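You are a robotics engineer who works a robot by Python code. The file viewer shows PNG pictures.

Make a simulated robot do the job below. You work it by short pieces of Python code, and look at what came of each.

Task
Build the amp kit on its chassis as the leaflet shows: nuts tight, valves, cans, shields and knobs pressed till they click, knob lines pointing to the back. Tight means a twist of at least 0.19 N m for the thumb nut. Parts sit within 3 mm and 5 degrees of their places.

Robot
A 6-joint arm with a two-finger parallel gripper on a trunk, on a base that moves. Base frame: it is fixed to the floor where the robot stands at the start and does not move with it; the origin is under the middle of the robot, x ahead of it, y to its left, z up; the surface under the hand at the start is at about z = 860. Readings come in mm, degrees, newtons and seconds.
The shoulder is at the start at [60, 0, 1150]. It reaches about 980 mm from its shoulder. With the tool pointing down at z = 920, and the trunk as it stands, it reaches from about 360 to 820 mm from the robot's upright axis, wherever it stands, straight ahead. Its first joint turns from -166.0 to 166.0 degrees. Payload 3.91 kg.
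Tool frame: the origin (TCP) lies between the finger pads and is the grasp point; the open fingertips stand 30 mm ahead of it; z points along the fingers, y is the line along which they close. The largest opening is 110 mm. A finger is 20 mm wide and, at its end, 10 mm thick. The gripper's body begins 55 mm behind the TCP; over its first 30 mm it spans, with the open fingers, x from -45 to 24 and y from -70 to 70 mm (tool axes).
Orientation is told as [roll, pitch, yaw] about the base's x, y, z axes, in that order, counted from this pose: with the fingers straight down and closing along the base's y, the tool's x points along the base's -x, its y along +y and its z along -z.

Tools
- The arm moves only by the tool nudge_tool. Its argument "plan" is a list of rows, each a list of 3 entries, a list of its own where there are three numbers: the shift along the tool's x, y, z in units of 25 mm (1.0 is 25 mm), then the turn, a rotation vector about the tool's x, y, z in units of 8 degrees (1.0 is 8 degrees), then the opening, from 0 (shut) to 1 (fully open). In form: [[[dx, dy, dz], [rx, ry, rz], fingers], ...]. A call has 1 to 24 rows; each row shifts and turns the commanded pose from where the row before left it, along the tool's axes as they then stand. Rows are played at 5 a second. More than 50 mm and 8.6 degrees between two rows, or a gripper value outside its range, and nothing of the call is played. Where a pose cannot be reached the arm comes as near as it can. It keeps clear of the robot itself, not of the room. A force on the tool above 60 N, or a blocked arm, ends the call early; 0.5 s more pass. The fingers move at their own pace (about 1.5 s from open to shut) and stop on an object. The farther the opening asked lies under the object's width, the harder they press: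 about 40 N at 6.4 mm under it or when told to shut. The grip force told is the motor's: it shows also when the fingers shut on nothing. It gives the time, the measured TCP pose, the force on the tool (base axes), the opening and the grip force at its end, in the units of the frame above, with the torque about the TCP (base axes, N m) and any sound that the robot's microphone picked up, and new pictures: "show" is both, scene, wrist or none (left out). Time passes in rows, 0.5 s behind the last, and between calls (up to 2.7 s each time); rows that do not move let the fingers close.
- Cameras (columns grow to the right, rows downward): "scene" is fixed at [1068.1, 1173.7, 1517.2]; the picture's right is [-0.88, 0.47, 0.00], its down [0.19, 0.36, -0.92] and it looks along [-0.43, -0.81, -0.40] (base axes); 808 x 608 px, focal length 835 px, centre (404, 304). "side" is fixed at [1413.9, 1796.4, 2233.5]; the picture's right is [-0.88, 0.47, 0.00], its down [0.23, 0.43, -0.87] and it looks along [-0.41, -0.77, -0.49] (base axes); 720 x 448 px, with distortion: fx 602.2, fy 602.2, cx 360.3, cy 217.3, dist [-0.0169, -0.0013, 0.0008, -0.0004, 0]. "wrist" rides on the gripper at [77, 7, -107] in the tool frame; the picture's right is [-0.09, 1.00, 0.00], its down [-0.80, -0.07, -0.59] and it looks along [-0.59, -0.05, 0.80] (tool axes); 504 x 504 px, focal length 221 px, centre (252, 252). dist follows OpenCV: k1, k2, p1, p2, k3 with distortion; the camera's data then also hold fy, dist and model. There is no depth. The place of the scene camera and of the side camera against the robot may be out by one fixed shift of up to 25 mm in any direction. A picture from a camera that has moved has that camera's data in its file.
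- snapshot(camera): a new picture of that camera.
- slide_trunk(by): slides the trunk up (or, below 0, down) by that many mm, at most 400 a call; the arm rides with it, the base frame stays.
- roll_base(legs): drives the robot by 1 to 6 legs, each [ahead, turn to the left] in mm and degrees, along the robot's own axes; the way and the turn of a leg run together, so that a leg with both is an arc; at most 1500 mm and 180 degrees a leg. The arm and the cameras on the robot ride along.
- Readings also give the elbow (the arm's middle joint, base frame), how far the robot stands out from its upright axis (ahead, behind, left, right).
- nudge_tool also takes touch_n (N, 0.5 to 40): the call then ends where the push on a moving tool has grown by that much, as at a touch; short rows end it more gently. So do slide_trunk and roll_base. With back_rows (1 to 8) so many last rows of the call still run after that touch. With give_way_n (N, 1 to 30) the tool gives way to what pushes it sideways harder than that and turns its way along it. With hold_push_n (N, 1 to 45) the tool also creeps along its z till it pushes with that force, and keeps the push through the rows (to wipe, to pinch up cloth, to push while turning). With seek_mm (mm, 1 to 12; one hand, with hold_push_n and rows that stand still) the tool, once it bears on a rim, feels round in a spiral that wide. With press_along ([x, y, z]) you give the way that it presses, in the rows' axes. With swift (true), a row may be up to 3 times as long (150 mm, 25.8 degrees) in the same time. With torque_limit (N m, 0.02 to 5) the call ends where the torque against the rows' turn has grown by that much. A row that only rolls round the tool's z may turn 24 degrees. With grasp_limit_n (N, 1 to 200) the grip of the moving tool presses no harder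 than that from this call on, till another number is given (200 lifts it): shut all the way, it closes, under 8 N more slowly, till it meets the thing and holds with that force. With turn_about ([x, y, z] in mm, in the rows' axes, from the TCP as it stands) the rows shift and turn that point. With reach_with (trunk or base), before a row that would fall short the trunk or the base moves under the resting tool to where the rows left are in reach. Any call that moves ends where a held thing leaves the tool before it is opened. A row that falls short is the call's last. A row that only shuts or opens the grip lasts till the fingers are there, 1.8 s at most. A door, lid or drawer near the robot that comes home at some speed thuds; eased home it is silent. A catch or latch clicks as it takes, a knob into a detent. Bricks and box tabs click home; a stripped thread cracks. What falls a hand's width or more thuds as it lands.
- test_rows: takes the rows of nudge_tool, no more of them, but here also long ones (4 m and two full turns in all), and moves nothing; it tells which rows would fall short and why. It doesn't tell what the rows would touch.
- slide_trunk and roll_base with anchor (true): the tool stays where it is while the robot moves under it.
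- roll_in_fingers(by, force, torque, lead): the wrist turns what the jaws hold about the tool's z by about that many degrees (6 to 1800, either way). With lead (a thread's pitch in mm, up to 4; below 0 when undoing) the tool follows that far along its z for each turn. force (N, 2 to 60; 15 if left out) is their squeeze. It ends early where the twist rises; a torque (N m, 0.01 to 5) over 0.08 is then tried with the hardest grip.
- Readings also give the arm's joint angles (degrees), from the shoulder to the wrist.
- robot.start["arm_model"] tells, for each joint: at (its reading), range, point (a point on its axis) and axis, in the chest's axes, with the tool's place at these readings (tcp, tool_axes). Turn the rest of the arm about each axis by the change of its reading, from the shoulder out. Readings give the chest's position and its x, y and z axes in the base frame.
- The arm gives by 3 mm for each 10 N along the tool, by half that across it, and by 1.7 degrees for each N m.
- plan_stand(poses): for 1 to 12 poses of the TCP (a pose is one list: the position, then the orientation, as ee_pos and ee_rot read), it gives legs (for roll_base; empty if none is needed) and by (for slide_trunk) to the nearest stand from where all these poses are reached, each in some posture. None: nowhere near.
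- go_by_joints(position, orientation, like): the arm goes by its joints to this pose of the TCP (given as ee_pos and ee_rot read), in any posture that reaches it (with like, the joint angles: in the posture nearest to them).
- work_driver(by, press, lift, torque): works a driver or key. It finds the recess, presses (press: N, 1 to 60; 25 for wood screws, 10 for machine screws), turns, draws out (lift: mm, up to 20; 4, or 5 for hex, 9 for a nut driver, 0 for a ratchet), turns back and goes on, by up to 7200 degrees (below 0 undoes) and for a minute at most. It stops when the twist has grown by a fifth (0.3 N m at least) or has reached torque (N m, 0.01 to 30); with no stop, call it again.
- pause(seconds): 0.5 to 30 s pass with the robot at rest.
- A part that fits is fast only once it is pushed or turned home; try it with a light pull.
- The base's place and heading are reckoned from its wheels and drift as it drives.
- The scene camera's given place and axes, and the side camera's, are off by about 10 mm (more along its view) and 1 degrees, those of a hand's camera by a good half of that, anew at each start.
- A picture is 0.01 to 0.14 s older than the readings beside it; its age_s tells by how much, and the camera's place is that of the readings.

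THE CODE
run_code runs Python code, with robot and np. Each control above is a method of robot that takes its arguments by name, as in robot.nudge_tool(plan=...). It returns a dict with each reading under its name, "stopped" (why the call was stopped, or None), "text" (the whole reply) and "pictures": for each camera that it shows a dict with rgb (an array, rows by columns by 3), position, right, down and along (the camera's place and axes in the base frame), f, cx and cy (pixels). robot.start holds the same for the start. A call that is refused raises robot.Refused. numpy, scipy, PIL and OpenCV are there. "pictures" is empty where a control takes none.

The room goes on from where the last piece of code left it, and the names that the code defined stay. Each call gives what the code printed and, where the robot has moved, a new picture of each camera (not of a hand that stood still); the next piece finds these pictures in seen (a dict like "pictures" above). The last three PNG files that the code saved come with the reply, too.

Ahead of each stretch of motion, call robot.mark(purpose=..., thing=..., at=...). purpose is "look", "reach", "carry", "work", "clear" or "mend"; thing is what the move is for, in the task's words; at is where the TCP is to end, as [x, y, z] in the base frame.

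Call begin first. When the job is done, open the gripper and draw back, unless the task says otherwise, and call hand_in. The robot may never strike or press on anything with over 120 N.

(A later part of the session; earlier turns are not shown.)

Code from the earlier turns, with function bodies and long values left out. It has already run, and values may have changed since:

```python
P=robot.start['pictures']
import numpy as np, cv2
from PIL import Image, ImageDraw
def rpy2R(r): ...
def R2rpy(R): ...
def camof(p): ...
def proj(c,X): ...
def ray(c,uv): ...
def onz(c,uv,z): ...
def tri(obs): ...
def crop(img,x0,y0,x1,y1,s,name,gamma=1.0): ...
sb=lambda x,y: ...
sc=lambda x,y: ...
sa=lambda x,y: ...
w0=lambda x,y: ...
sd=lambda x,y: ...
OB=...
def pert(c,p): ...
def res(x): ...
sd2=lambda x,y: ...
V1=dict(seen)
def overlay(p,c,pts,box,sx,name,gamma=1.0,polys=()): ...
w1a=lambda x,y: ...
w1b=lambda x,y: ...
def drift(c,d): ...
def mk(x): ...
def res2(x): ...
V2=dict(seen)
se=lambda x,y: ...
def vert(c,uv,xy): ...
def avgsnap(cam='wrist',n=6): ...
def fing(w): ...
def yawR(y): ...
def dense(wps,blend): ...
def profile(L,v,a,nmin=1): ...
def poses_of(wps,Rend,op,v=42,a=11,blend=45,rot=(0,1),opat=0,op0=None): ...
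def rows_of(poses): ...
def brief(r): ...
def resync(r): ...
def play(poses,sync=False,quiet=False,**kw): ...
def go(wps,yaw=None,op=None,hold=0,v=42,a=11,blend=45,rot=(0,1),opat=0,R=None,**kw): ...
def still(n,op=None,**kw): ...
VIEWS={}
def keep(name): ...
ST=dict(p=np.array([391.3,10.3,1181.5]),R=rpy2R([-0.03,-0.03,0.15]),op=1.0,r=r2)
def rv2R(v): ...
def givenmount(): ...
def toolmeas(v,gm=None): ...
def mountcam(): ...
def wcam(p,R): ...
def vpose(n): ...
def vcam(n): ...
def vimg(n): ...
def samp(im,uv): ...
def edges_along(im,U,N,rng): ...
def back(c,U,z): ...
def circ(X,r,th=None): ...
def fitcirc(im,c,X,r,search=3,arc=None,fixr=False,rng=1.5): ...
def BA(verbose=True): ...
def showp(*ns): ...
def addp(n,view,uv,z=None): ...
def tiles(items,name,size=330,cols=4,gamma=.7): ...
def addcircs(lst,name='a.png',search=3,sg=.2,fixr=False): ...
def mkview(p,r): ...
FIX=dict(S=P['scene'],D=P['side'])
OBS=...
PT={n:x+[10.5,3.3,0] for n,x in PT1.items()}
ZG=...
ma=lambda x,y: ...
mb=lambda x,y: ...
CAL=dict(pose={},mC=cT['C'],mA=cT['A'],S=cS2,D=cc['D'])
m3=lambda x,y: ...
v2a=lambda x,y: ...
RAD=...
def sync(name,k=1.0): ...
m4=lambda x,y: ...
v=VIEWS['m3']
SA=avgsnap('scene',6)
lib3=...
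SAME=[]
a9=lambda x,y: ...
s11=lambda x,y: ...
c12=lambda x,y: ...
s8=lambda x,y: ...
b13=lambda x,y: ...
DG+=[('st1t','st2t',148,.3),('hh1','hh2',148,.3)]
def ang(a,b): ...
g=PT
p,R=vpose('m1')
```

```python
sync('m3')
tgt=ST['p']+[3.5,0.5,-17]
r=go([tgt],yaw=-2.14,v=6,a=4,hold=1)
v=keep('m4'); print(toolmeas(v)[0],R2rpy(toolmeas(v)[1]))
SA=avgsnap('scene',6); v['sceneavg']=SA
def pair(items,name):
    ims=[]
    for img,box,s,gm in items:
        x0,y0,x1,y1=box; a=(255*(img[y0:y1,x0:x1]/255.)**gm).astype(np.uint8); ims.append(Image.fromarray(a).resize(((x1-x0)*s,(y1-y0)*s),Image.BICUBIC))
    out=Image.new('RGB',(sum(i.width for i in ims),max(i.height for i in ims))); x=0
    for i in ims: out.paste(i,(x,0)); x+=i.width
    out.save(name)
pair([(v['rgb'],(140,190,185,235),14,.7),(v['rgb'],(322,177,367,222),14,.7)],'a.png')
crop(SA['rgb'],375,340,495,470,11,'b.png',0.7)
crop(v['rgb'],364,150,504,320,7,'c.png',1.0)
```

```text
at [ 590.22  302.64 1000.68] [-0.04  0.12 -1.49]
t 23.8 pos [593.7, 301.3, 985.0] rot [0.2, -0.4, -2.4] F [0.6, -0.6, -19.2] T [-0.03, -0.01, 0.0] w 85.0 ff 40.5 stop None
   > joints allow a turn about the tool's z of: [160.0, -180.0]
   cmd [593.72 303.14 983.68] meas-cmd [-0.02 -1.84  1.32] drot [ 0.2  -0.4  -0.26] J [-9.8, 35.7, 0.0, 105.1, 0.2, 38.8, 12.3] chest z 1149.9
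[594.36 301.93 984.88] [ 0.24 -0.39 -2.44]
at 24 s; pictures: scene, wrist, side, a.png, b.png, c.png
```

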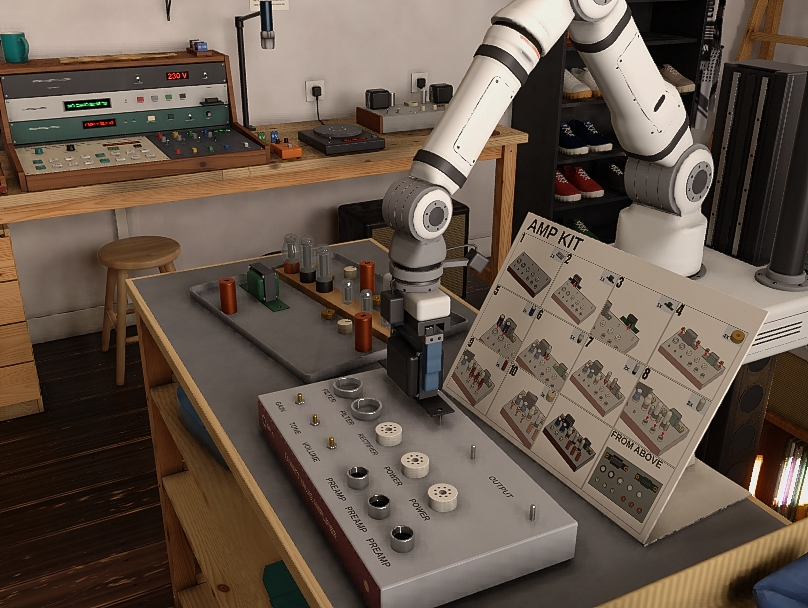

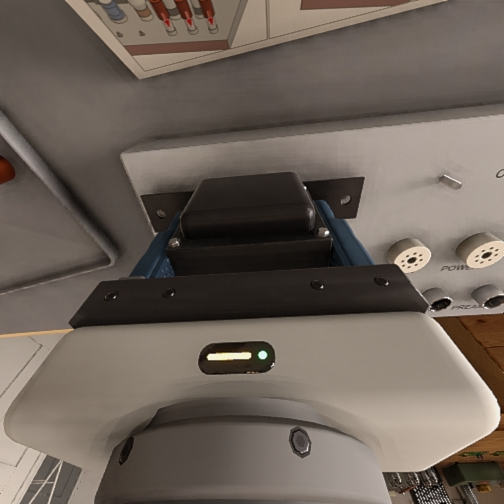

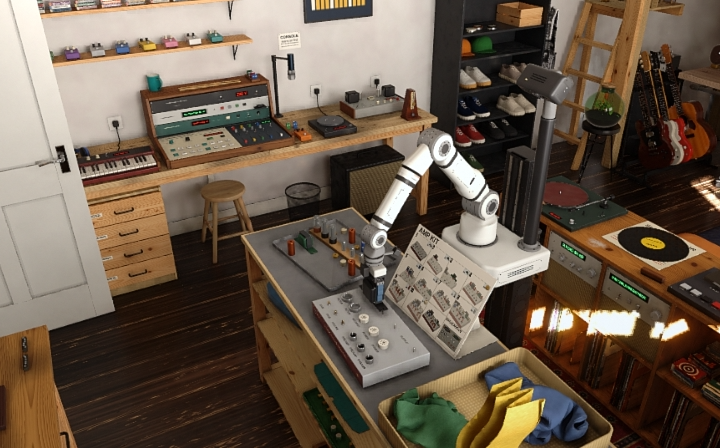

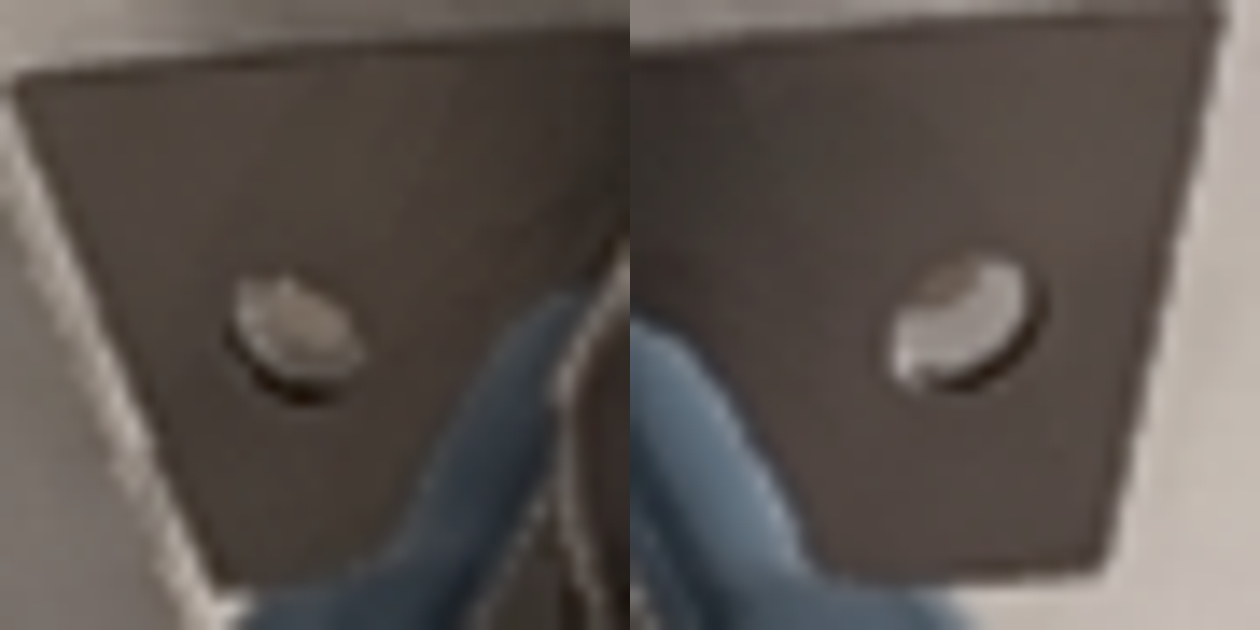

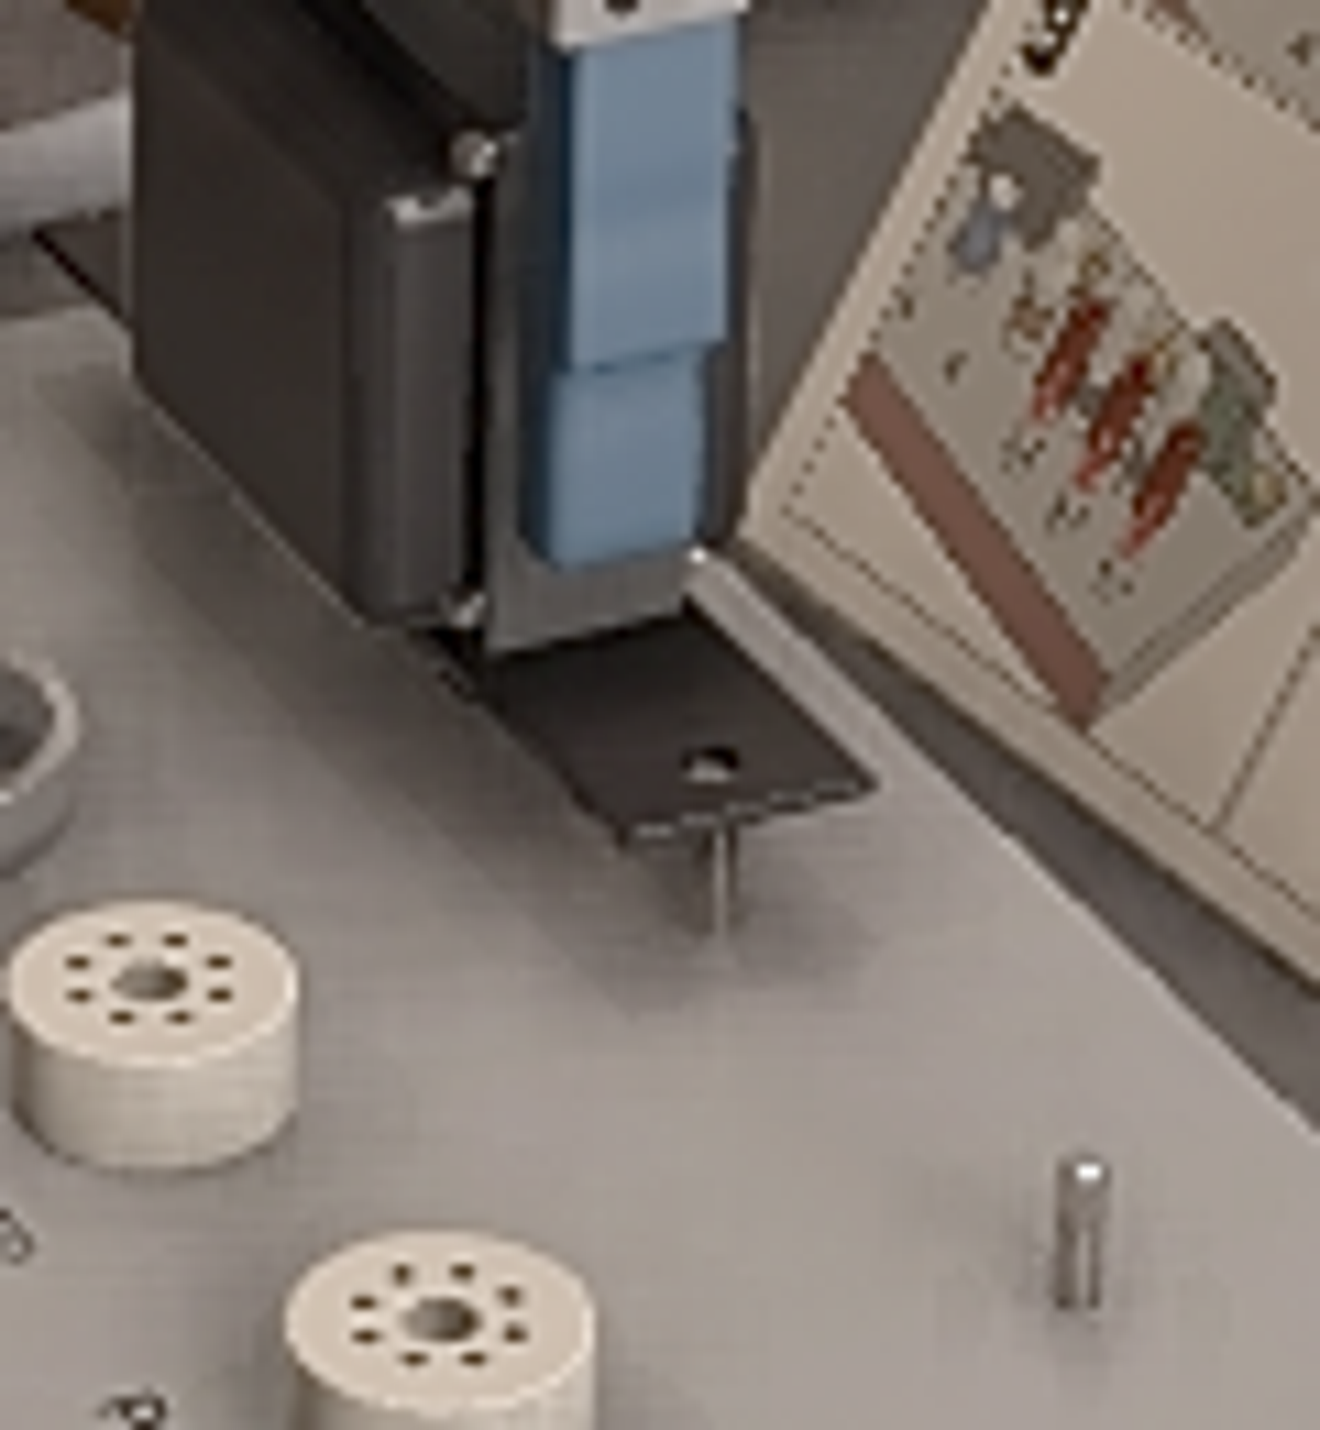

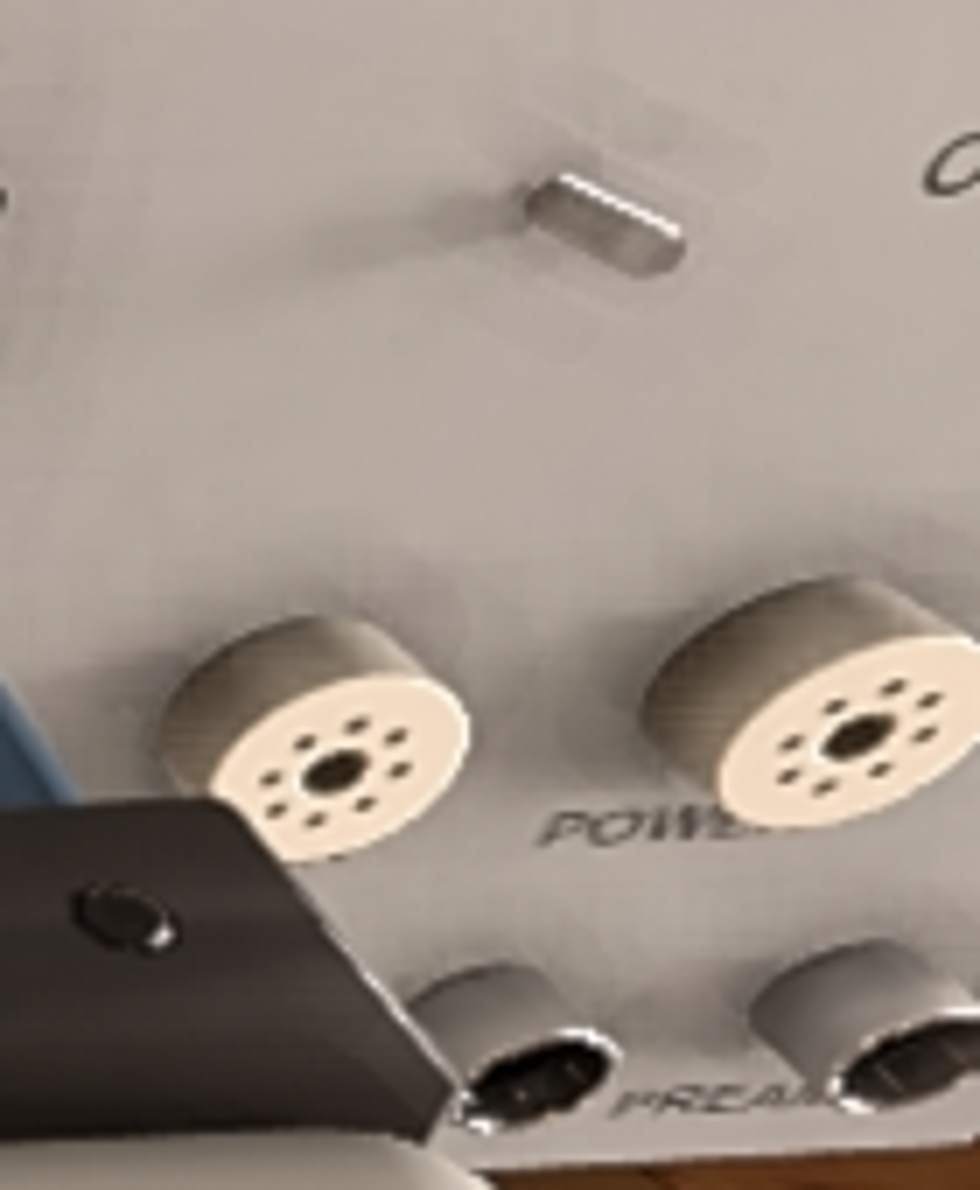

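```python
a7=lambda x,y:(364+x/7,150+y/7)
addp('st3t','m4',a7(652,246)+(.25,)); addp('st3b','m4',a7(552,202)+(.4,)); addp('oct3','m4',a7(859,735)+(.25,)); addp('nov2','m4',a7(538,1081)+(.4,))
addcircs([('m4','oct2',[(60,330)])],search=2.5,name='c.png')
OBS['sh1t'].pop('m0')
def sph(c,X,r):
    d=(X-c['C']); d/=np.linalg.norm(d); a=np.cross(d,[0,0,1.]); a/=np.linalg.norm(a); b=np.cross(d,a); t=np.linspace(0,2*np.pi,37)
    return X+r*(np.outer(np.cos(t),a)+np.outer(np.sin(t),b))
BA()
p,R=vpose('m4'); p3,R3=vpose('m3'); H=[p+R@R3.T@(PT[n]-p3) for n in('hh1','hh2')]
print(p,R2rpy(R),H,PT['st1t'],PT['st2t'])
c=vcam('m4'); pl=[sph(c,PT['st1t'],2.5),sph(c,PT['st2t'],2.5),circ(H[0],3.7),circ(H[1],3.7)]
overlay(VIEWS['m4']['p'],c,{},(148,200,176,226),24,'a.png',.7,pl); overlay(VIEWS['m4']['p'],c,{},(332,187,360,213),24,'b.png',.7,pl)
print(proj(CAL['S'],H[1]),s11(711,764))
```

```text
m4 oct2 [675.38 453.13 929.39] d [1.43 0.49] r 17.00 res 0.14
cost 83.2 n 309 mount [  77.71    8.84 -116.06] [ 0.55 -0.33 -0.09] sd [0.36 0.25 0.67 0.07 0.08 0.07] fing [-0.28  0.79  0.02]
scene [ 12.26  10.73 -12.87   0.27   0.13  -0.04] drift [10.46  2.8  -0.01  0.18  0.65  0.04]
   v2 [-0.09 -0.01  0.07  0.01  0.04  0.04]
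   m0 [ 0.31 -0.08 -0.13  0.   -0.02 -0.01]
   v0 [ 0.   -0.    0.    0.04 -0.02 -0.  ]
   v1 [ 0.02  0.07 -0.17  0.03 -0.01 -0.  ]
   m1 [-0.11  0.11  0.8  -0.05 -0.02 -0.05]
   m3 [ 0.11 -0.13 -0.01  0.02 -0.02 -0.01]
   m4 [-0.22  0.03 -0.19 -0.04  0.05 -0.  ]
   fingers 1.5
[594.14 301.96 984.7 ] [ 0.21 -0.34 -2.44] [array([590.36, 228.26, 938.04]), array([596.64, 376.28, 938.64])] [590.2  229.31 931.39] [595.66 377.2  931.38]
[439.32 408.64] (439.6363636363636, 409.45454545454544)
at 24 s; pictures: c.png, a.png, b.png
```

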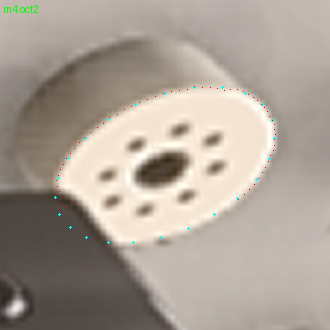

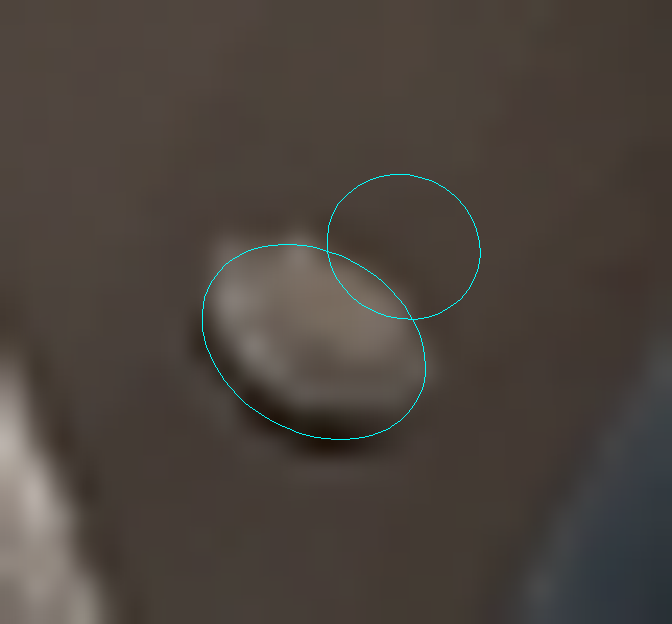

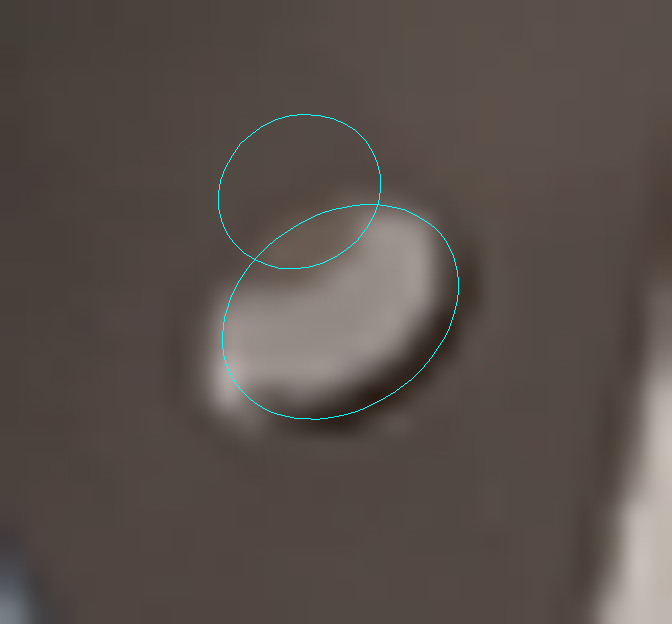

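```python
ST['p']=np.array([594.0,302.2,984.3]); ST['R']=rpy2R([0.15,-0.2,-2.4])
ps=poses_of([[593.6,302.8,981],[593.6,302.8,957]],yawR(-2.2),0.0,v=3,a=2,blend=1,rot=(0,.2))
r=play(ps,touch_n=10)
v=keep('m5'); print(toolmeas(v)[0],R2rpy(toolmeas(v)[1]))
SA=avgsnap('scene',4)
pair([(v['rgb'],(130,180,195,245),10,.7),(v['rgb'],(312,167,377,232),10,.7)],'a.png')
crop(SA['rgb'],375,340,495,470,9,'b.png',0.7)
```

```text
t 26.4 pos [593.3, 302.5, 964.8] rot [0.1, 0.1, -2.1] F [1.0, -0.4, -17.7] T [-0.02, -0.06, 0.02] w 85.0 ff 39.9 stop stopped in row 11: the force on the tool changed by as much as was asked; the commanded pose now lies on the row's line, as far along as the tool got
   > joints allow a turn about the tool's z of: [160.0, -180.0]
   > stopped in row 11: the force on the tool changed by as much as was asked; the commanded pose now lies on the row's line, as far along as the tool got
   cmd [593.6 302.8 957. ] meas-cmd [-0.3 -0.3  7.8] drot [0.1 0.1 0.1] J [-9.9, 37.8, 0.0, 105.1, 0.2, 37.0, 12.0] chest z 1149.8
[593.26 302.48 964.51] [ 0.1   0.07 -2.12]
at 26 s; pictures: scene, wrist, side, a.png, b.png
```

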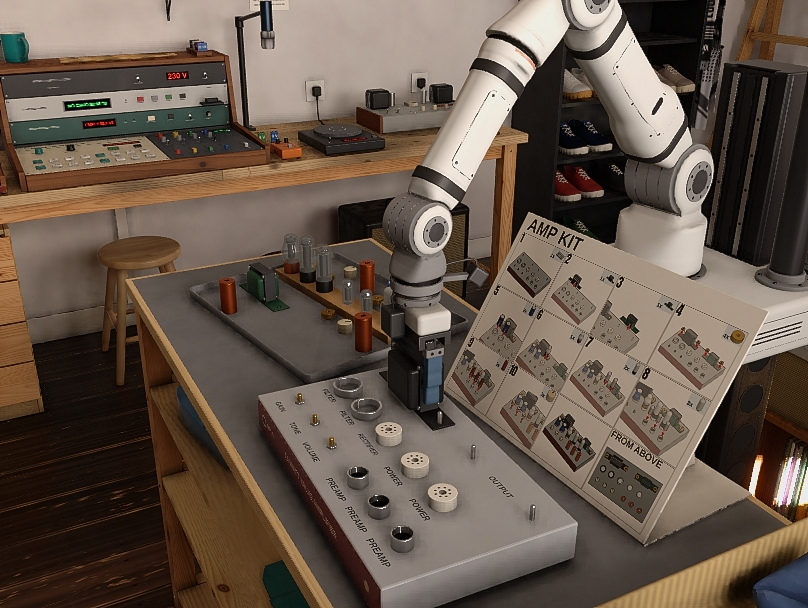

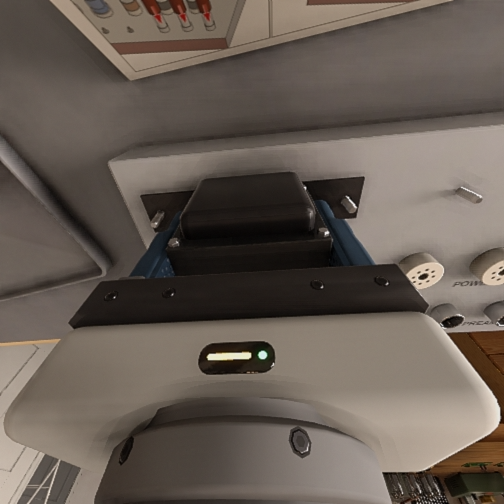

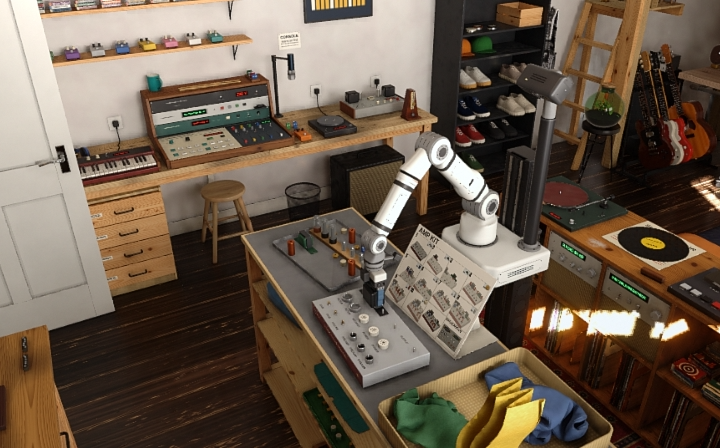

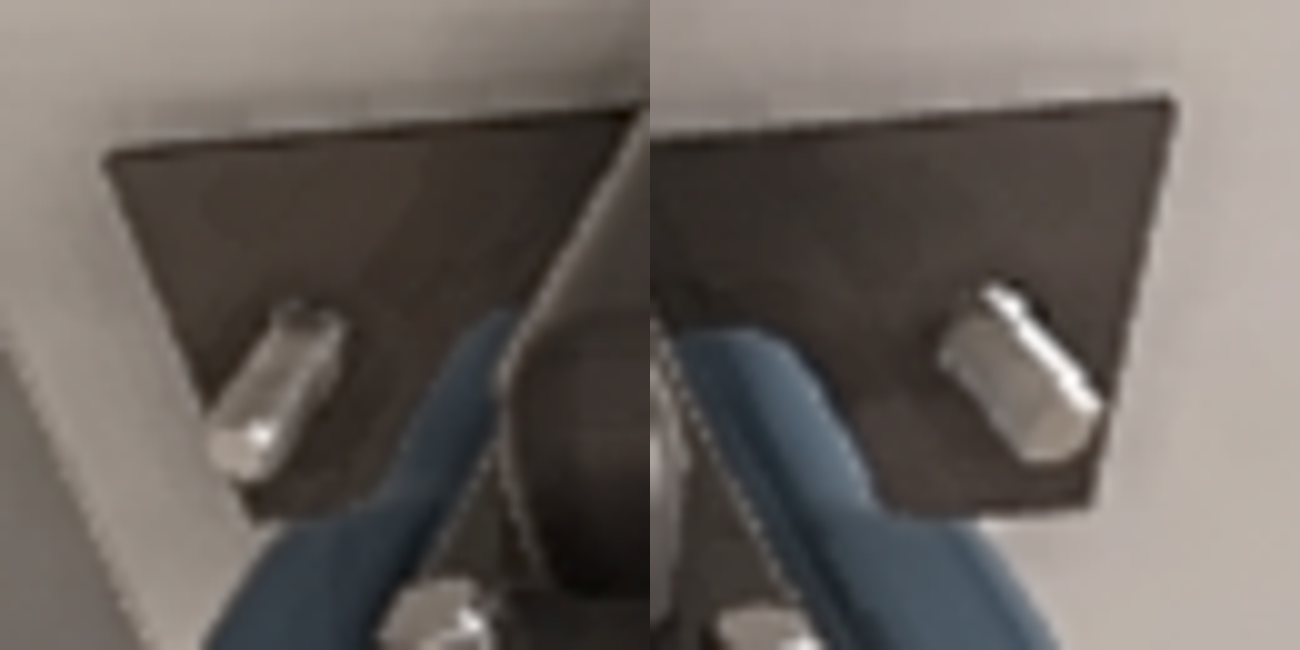

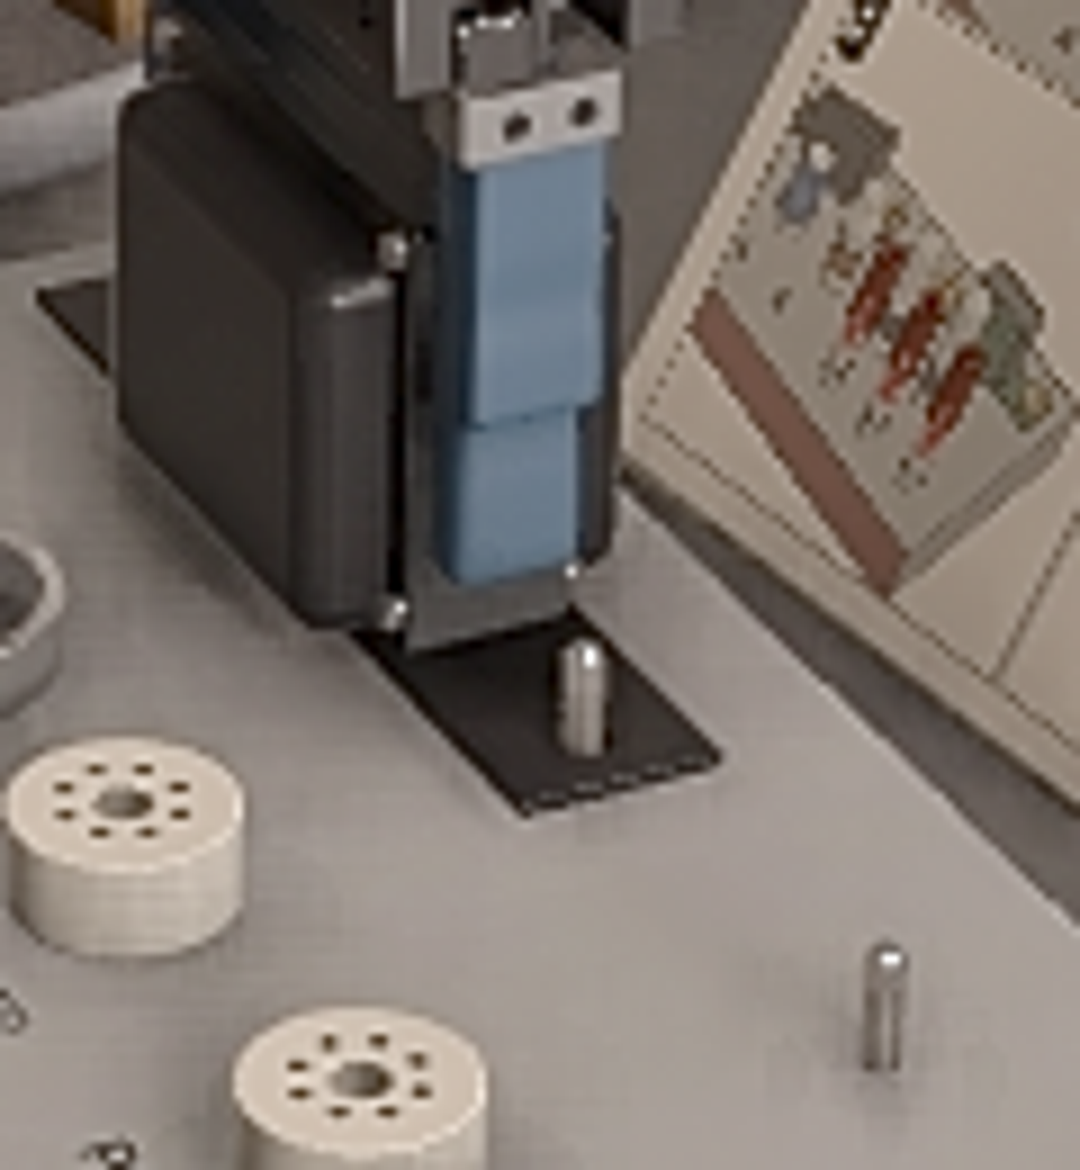

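```python
ST['p'],ST['R']=toolmeas(VIEWS['m5'])
r=go([ST['p']+[0,0,-3.0]],v=1.2,a=2,hold=3)
v=keep('m6'); print(toolmeas(v)[0],R2rpy(toolmeas(v)[1]))
pair([(v['rgb'],(130,180,195,245),10,.7),(v['rgb'],(312,167,377,232),10,.7)],'a.png')
```

```text
t 27.7 pos [593.2, 302.8, 964.5] rot [0.0, 0.0, -2.1] F [0.2, -0.4, -15.4] T [0.02, -0.1, 0.11] w 85.0 ff 39.5 stop None
   > mean force: [-0.26, -0.61, -8.34]
   > joints allow a turn about the tool's z of: [160.0, -180.0]
   cmd [593.26 302.48 961.51] meas-cmd [-0.06  0.32  2.99] drot [-0.1  -0.07  0.02] J [-9.9, 37.9, 0.0, 105.0, 0.1, 37.0, 12.2] chest z 1149.9
[593.18 302.74 964.29] [ 0.01 -0.   -2.14]
at 28 s; pictures: scene, wrist, side, a.png
```

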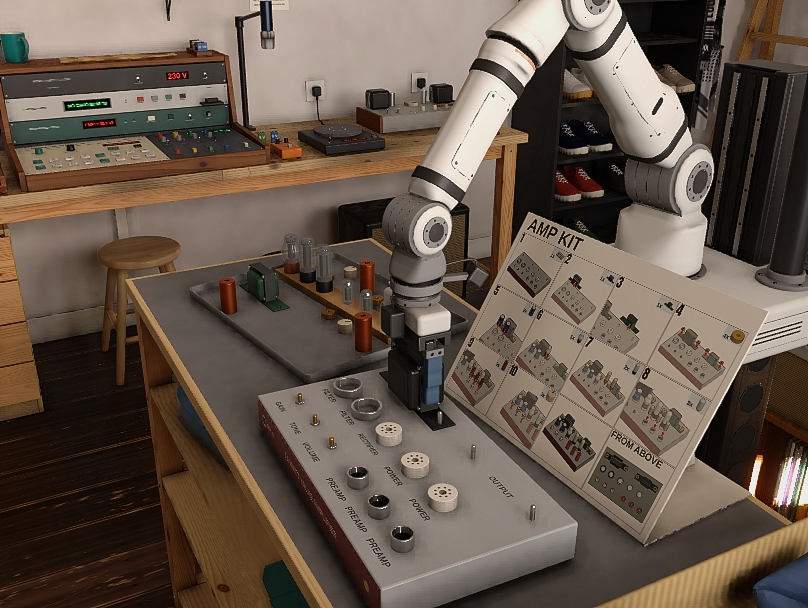

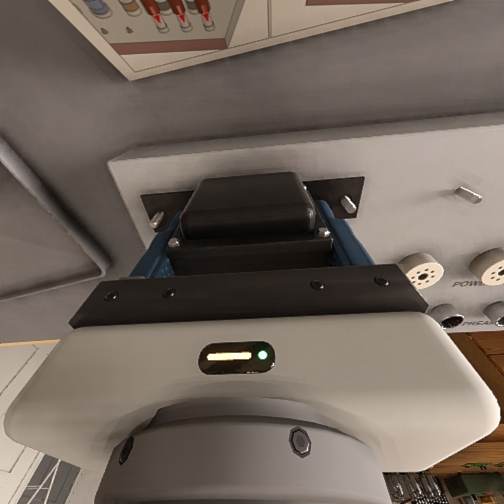

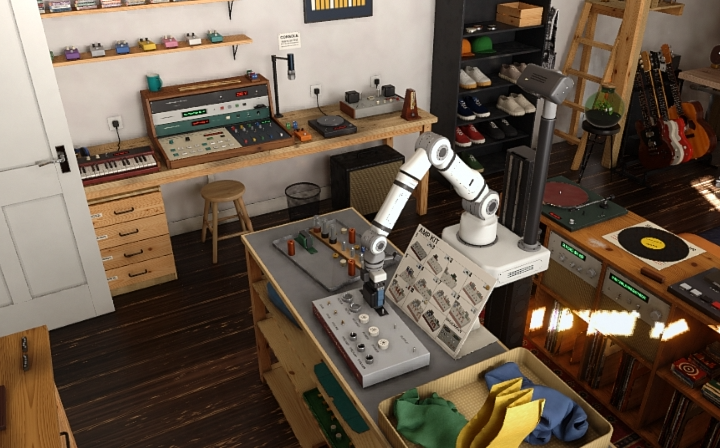

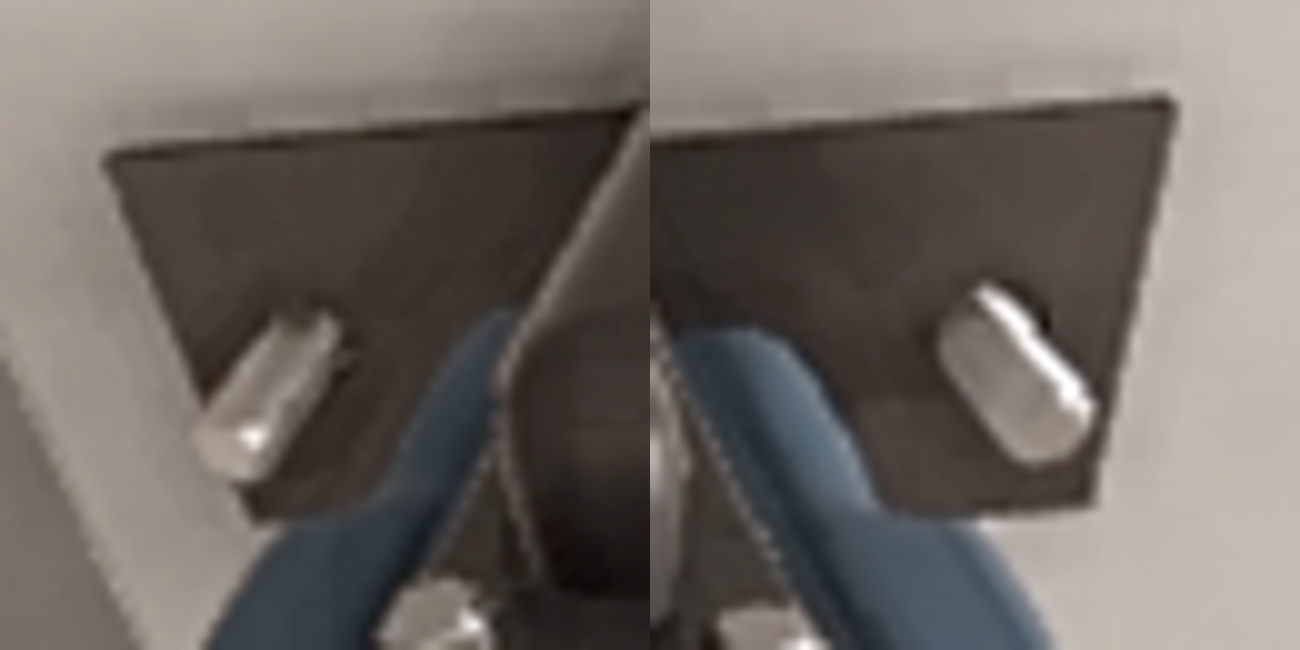

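```python
robot.mark(purpose='clear',thing='mains transformer',at=[593,302.5,1040])
ST['p']=ST['p'].copy()
ps=[(ST['p']+[0,0,1.5],ST['R'],0.92),(ST['p']+[0,0,2.5],ST['R'],0.92),(ST['p']+[0,0,2.5],ST['R'],0.92)]
r=play(ps)
keep('m7')
robot.mark(purpose='reach',thing='output transformer',at=[624.5,-242,905])
r=go([[593.3,302.5,1068],[624.5,-242,1050],[624.5,-242,985]],yaw=6.3,op=0.78,v=46,a=11,blend=[32,50],rot=(.2,.9),opat=.25)
v=keep('o0')
overlay(v['p'],vcam('o0'),PT,(0,0,504,330),3,'a.png',0.7)
```

```text
t 29.2 pos [593.2, 303.3, 962.6] rot [0.1, 0.0, -2.1] F [0.9, 0.2, 0.1] T [0.02, -0.01, 0.02] w 101.0 ff 0.1 stop None
   > joints allow a turn about the tool's z of: [160.0, -180.0]
   cmd [593.26 302.48 964.01] meas-cmd [-0.06  0.82 -1.41] drot [-0.   -0.07  0.02] J [-9.9, 38.2, 0.0, 104.8, 0.2, 37.0, 12.1] chest z 1150.4
t 33.5 pos [623.6, -241.7, 985.4] rot [-0.2, -0.3, 6.4] F [-0.4, 0.3, 0.6] T [0.02, 0.0, 0.0] w 86.1 ff 0.2 stop None
   > joints allow a turn about the tool's z of: [210.0, -120.0]
   cmd [ 624.5 -242.   985. ] meas-cmd [-0.9  0.3  0.4] drot [-0.2 -0.3  0.1] J [39.5, 59.5, 0.0, 56.9, 0.1, 63.3, -45.7] chest z 1150.5
at 34 s; pictures: scene, wrist, side, a.png
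```

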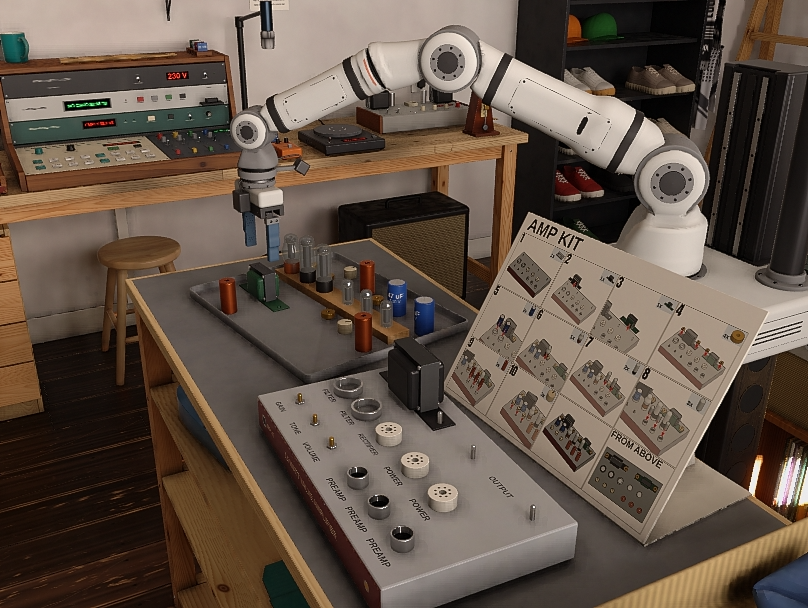

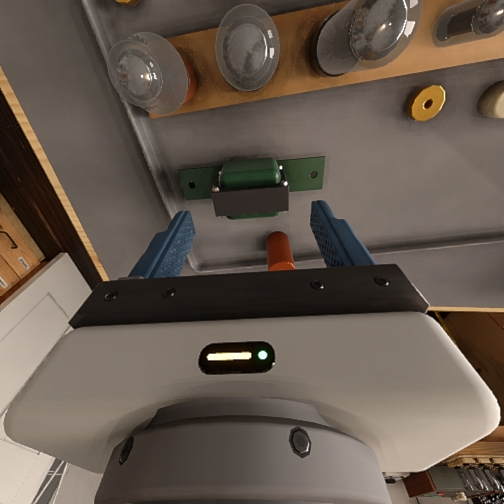

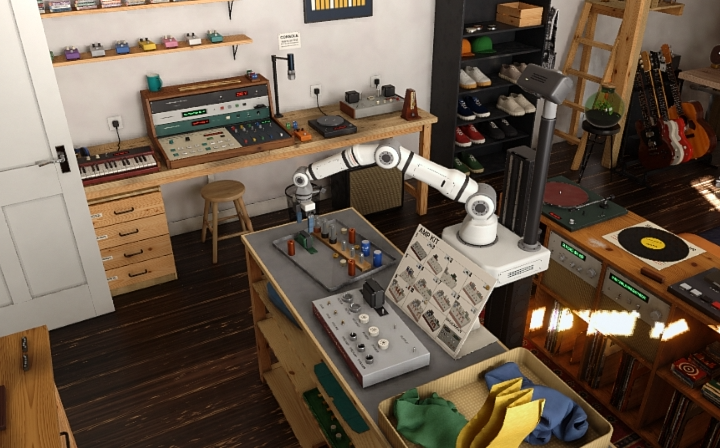

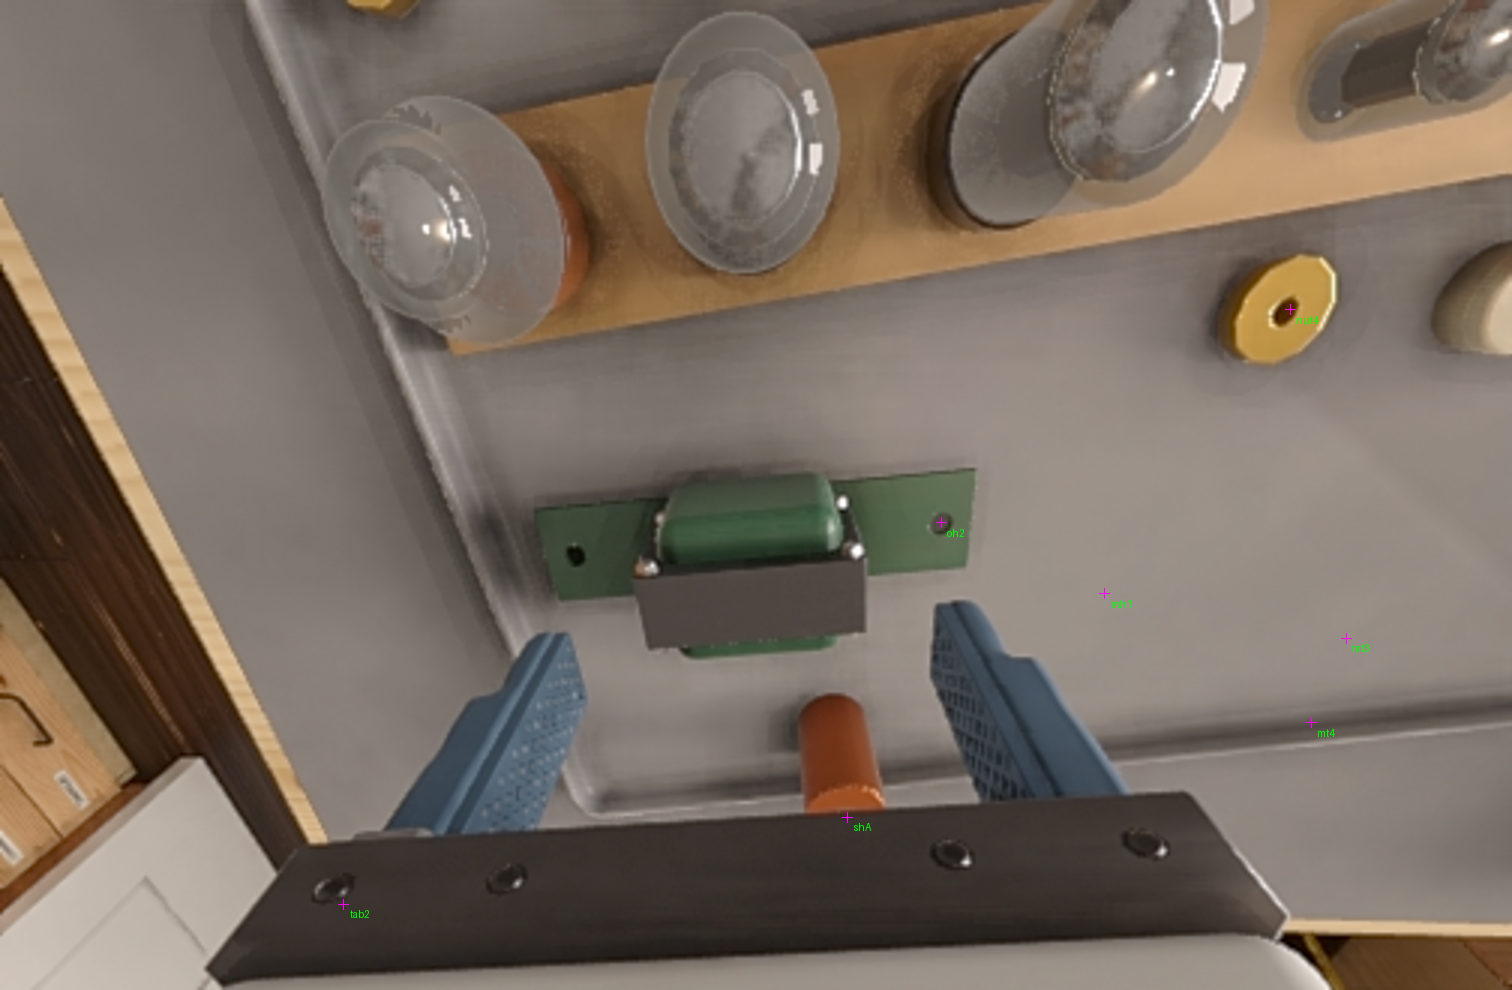

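```python
addp('st1t','m6',(130+233/10,180+443/10,.35)); addp('st2t','m6',(312+400/10,167+418/10,.35))
addp('oh1','o0',m3(575,555),867.7); OBS['oh1']['v0']=w0(307,695)+(.4,); RAD['oh1']=3.7; ZG[10].append('oh1'); DG.append(('oh1','oh2',130,.3)); DG.append(('st3t','st4t',130,.3))
addcircs([('o0','oh1'),('o0','oh2'),('o0','nut4'),('m6','oct2',[(80,320)])],search=1.5,name='c.png')
v=VIEWS['o0']
crop(v['rgb'],165,140,255,250,12,'a.png',0.6); crop(v['rgb'],255,140,345,250,12,'b.png',0.6)
```

```text
o0 oh1 [ 633.16 -306.54  867.7 ] d [0.31 0.36] r 3.25 res 0.14
o0 oh2 [ 618.13 -177.2   867.72] d [0.5  0.24] r 3.73 res 0.02
o0 nut4 [553.94 -96.55 878.72] d [ 0.55 -1.11] r 12.53 res 0.16
m6 oct2 [674.62 451.98 929.66] d [ 0.27 -0.5 ] r 17.00 res 0.10
at 34 s; pictures: c.png, a.png, b.png
```

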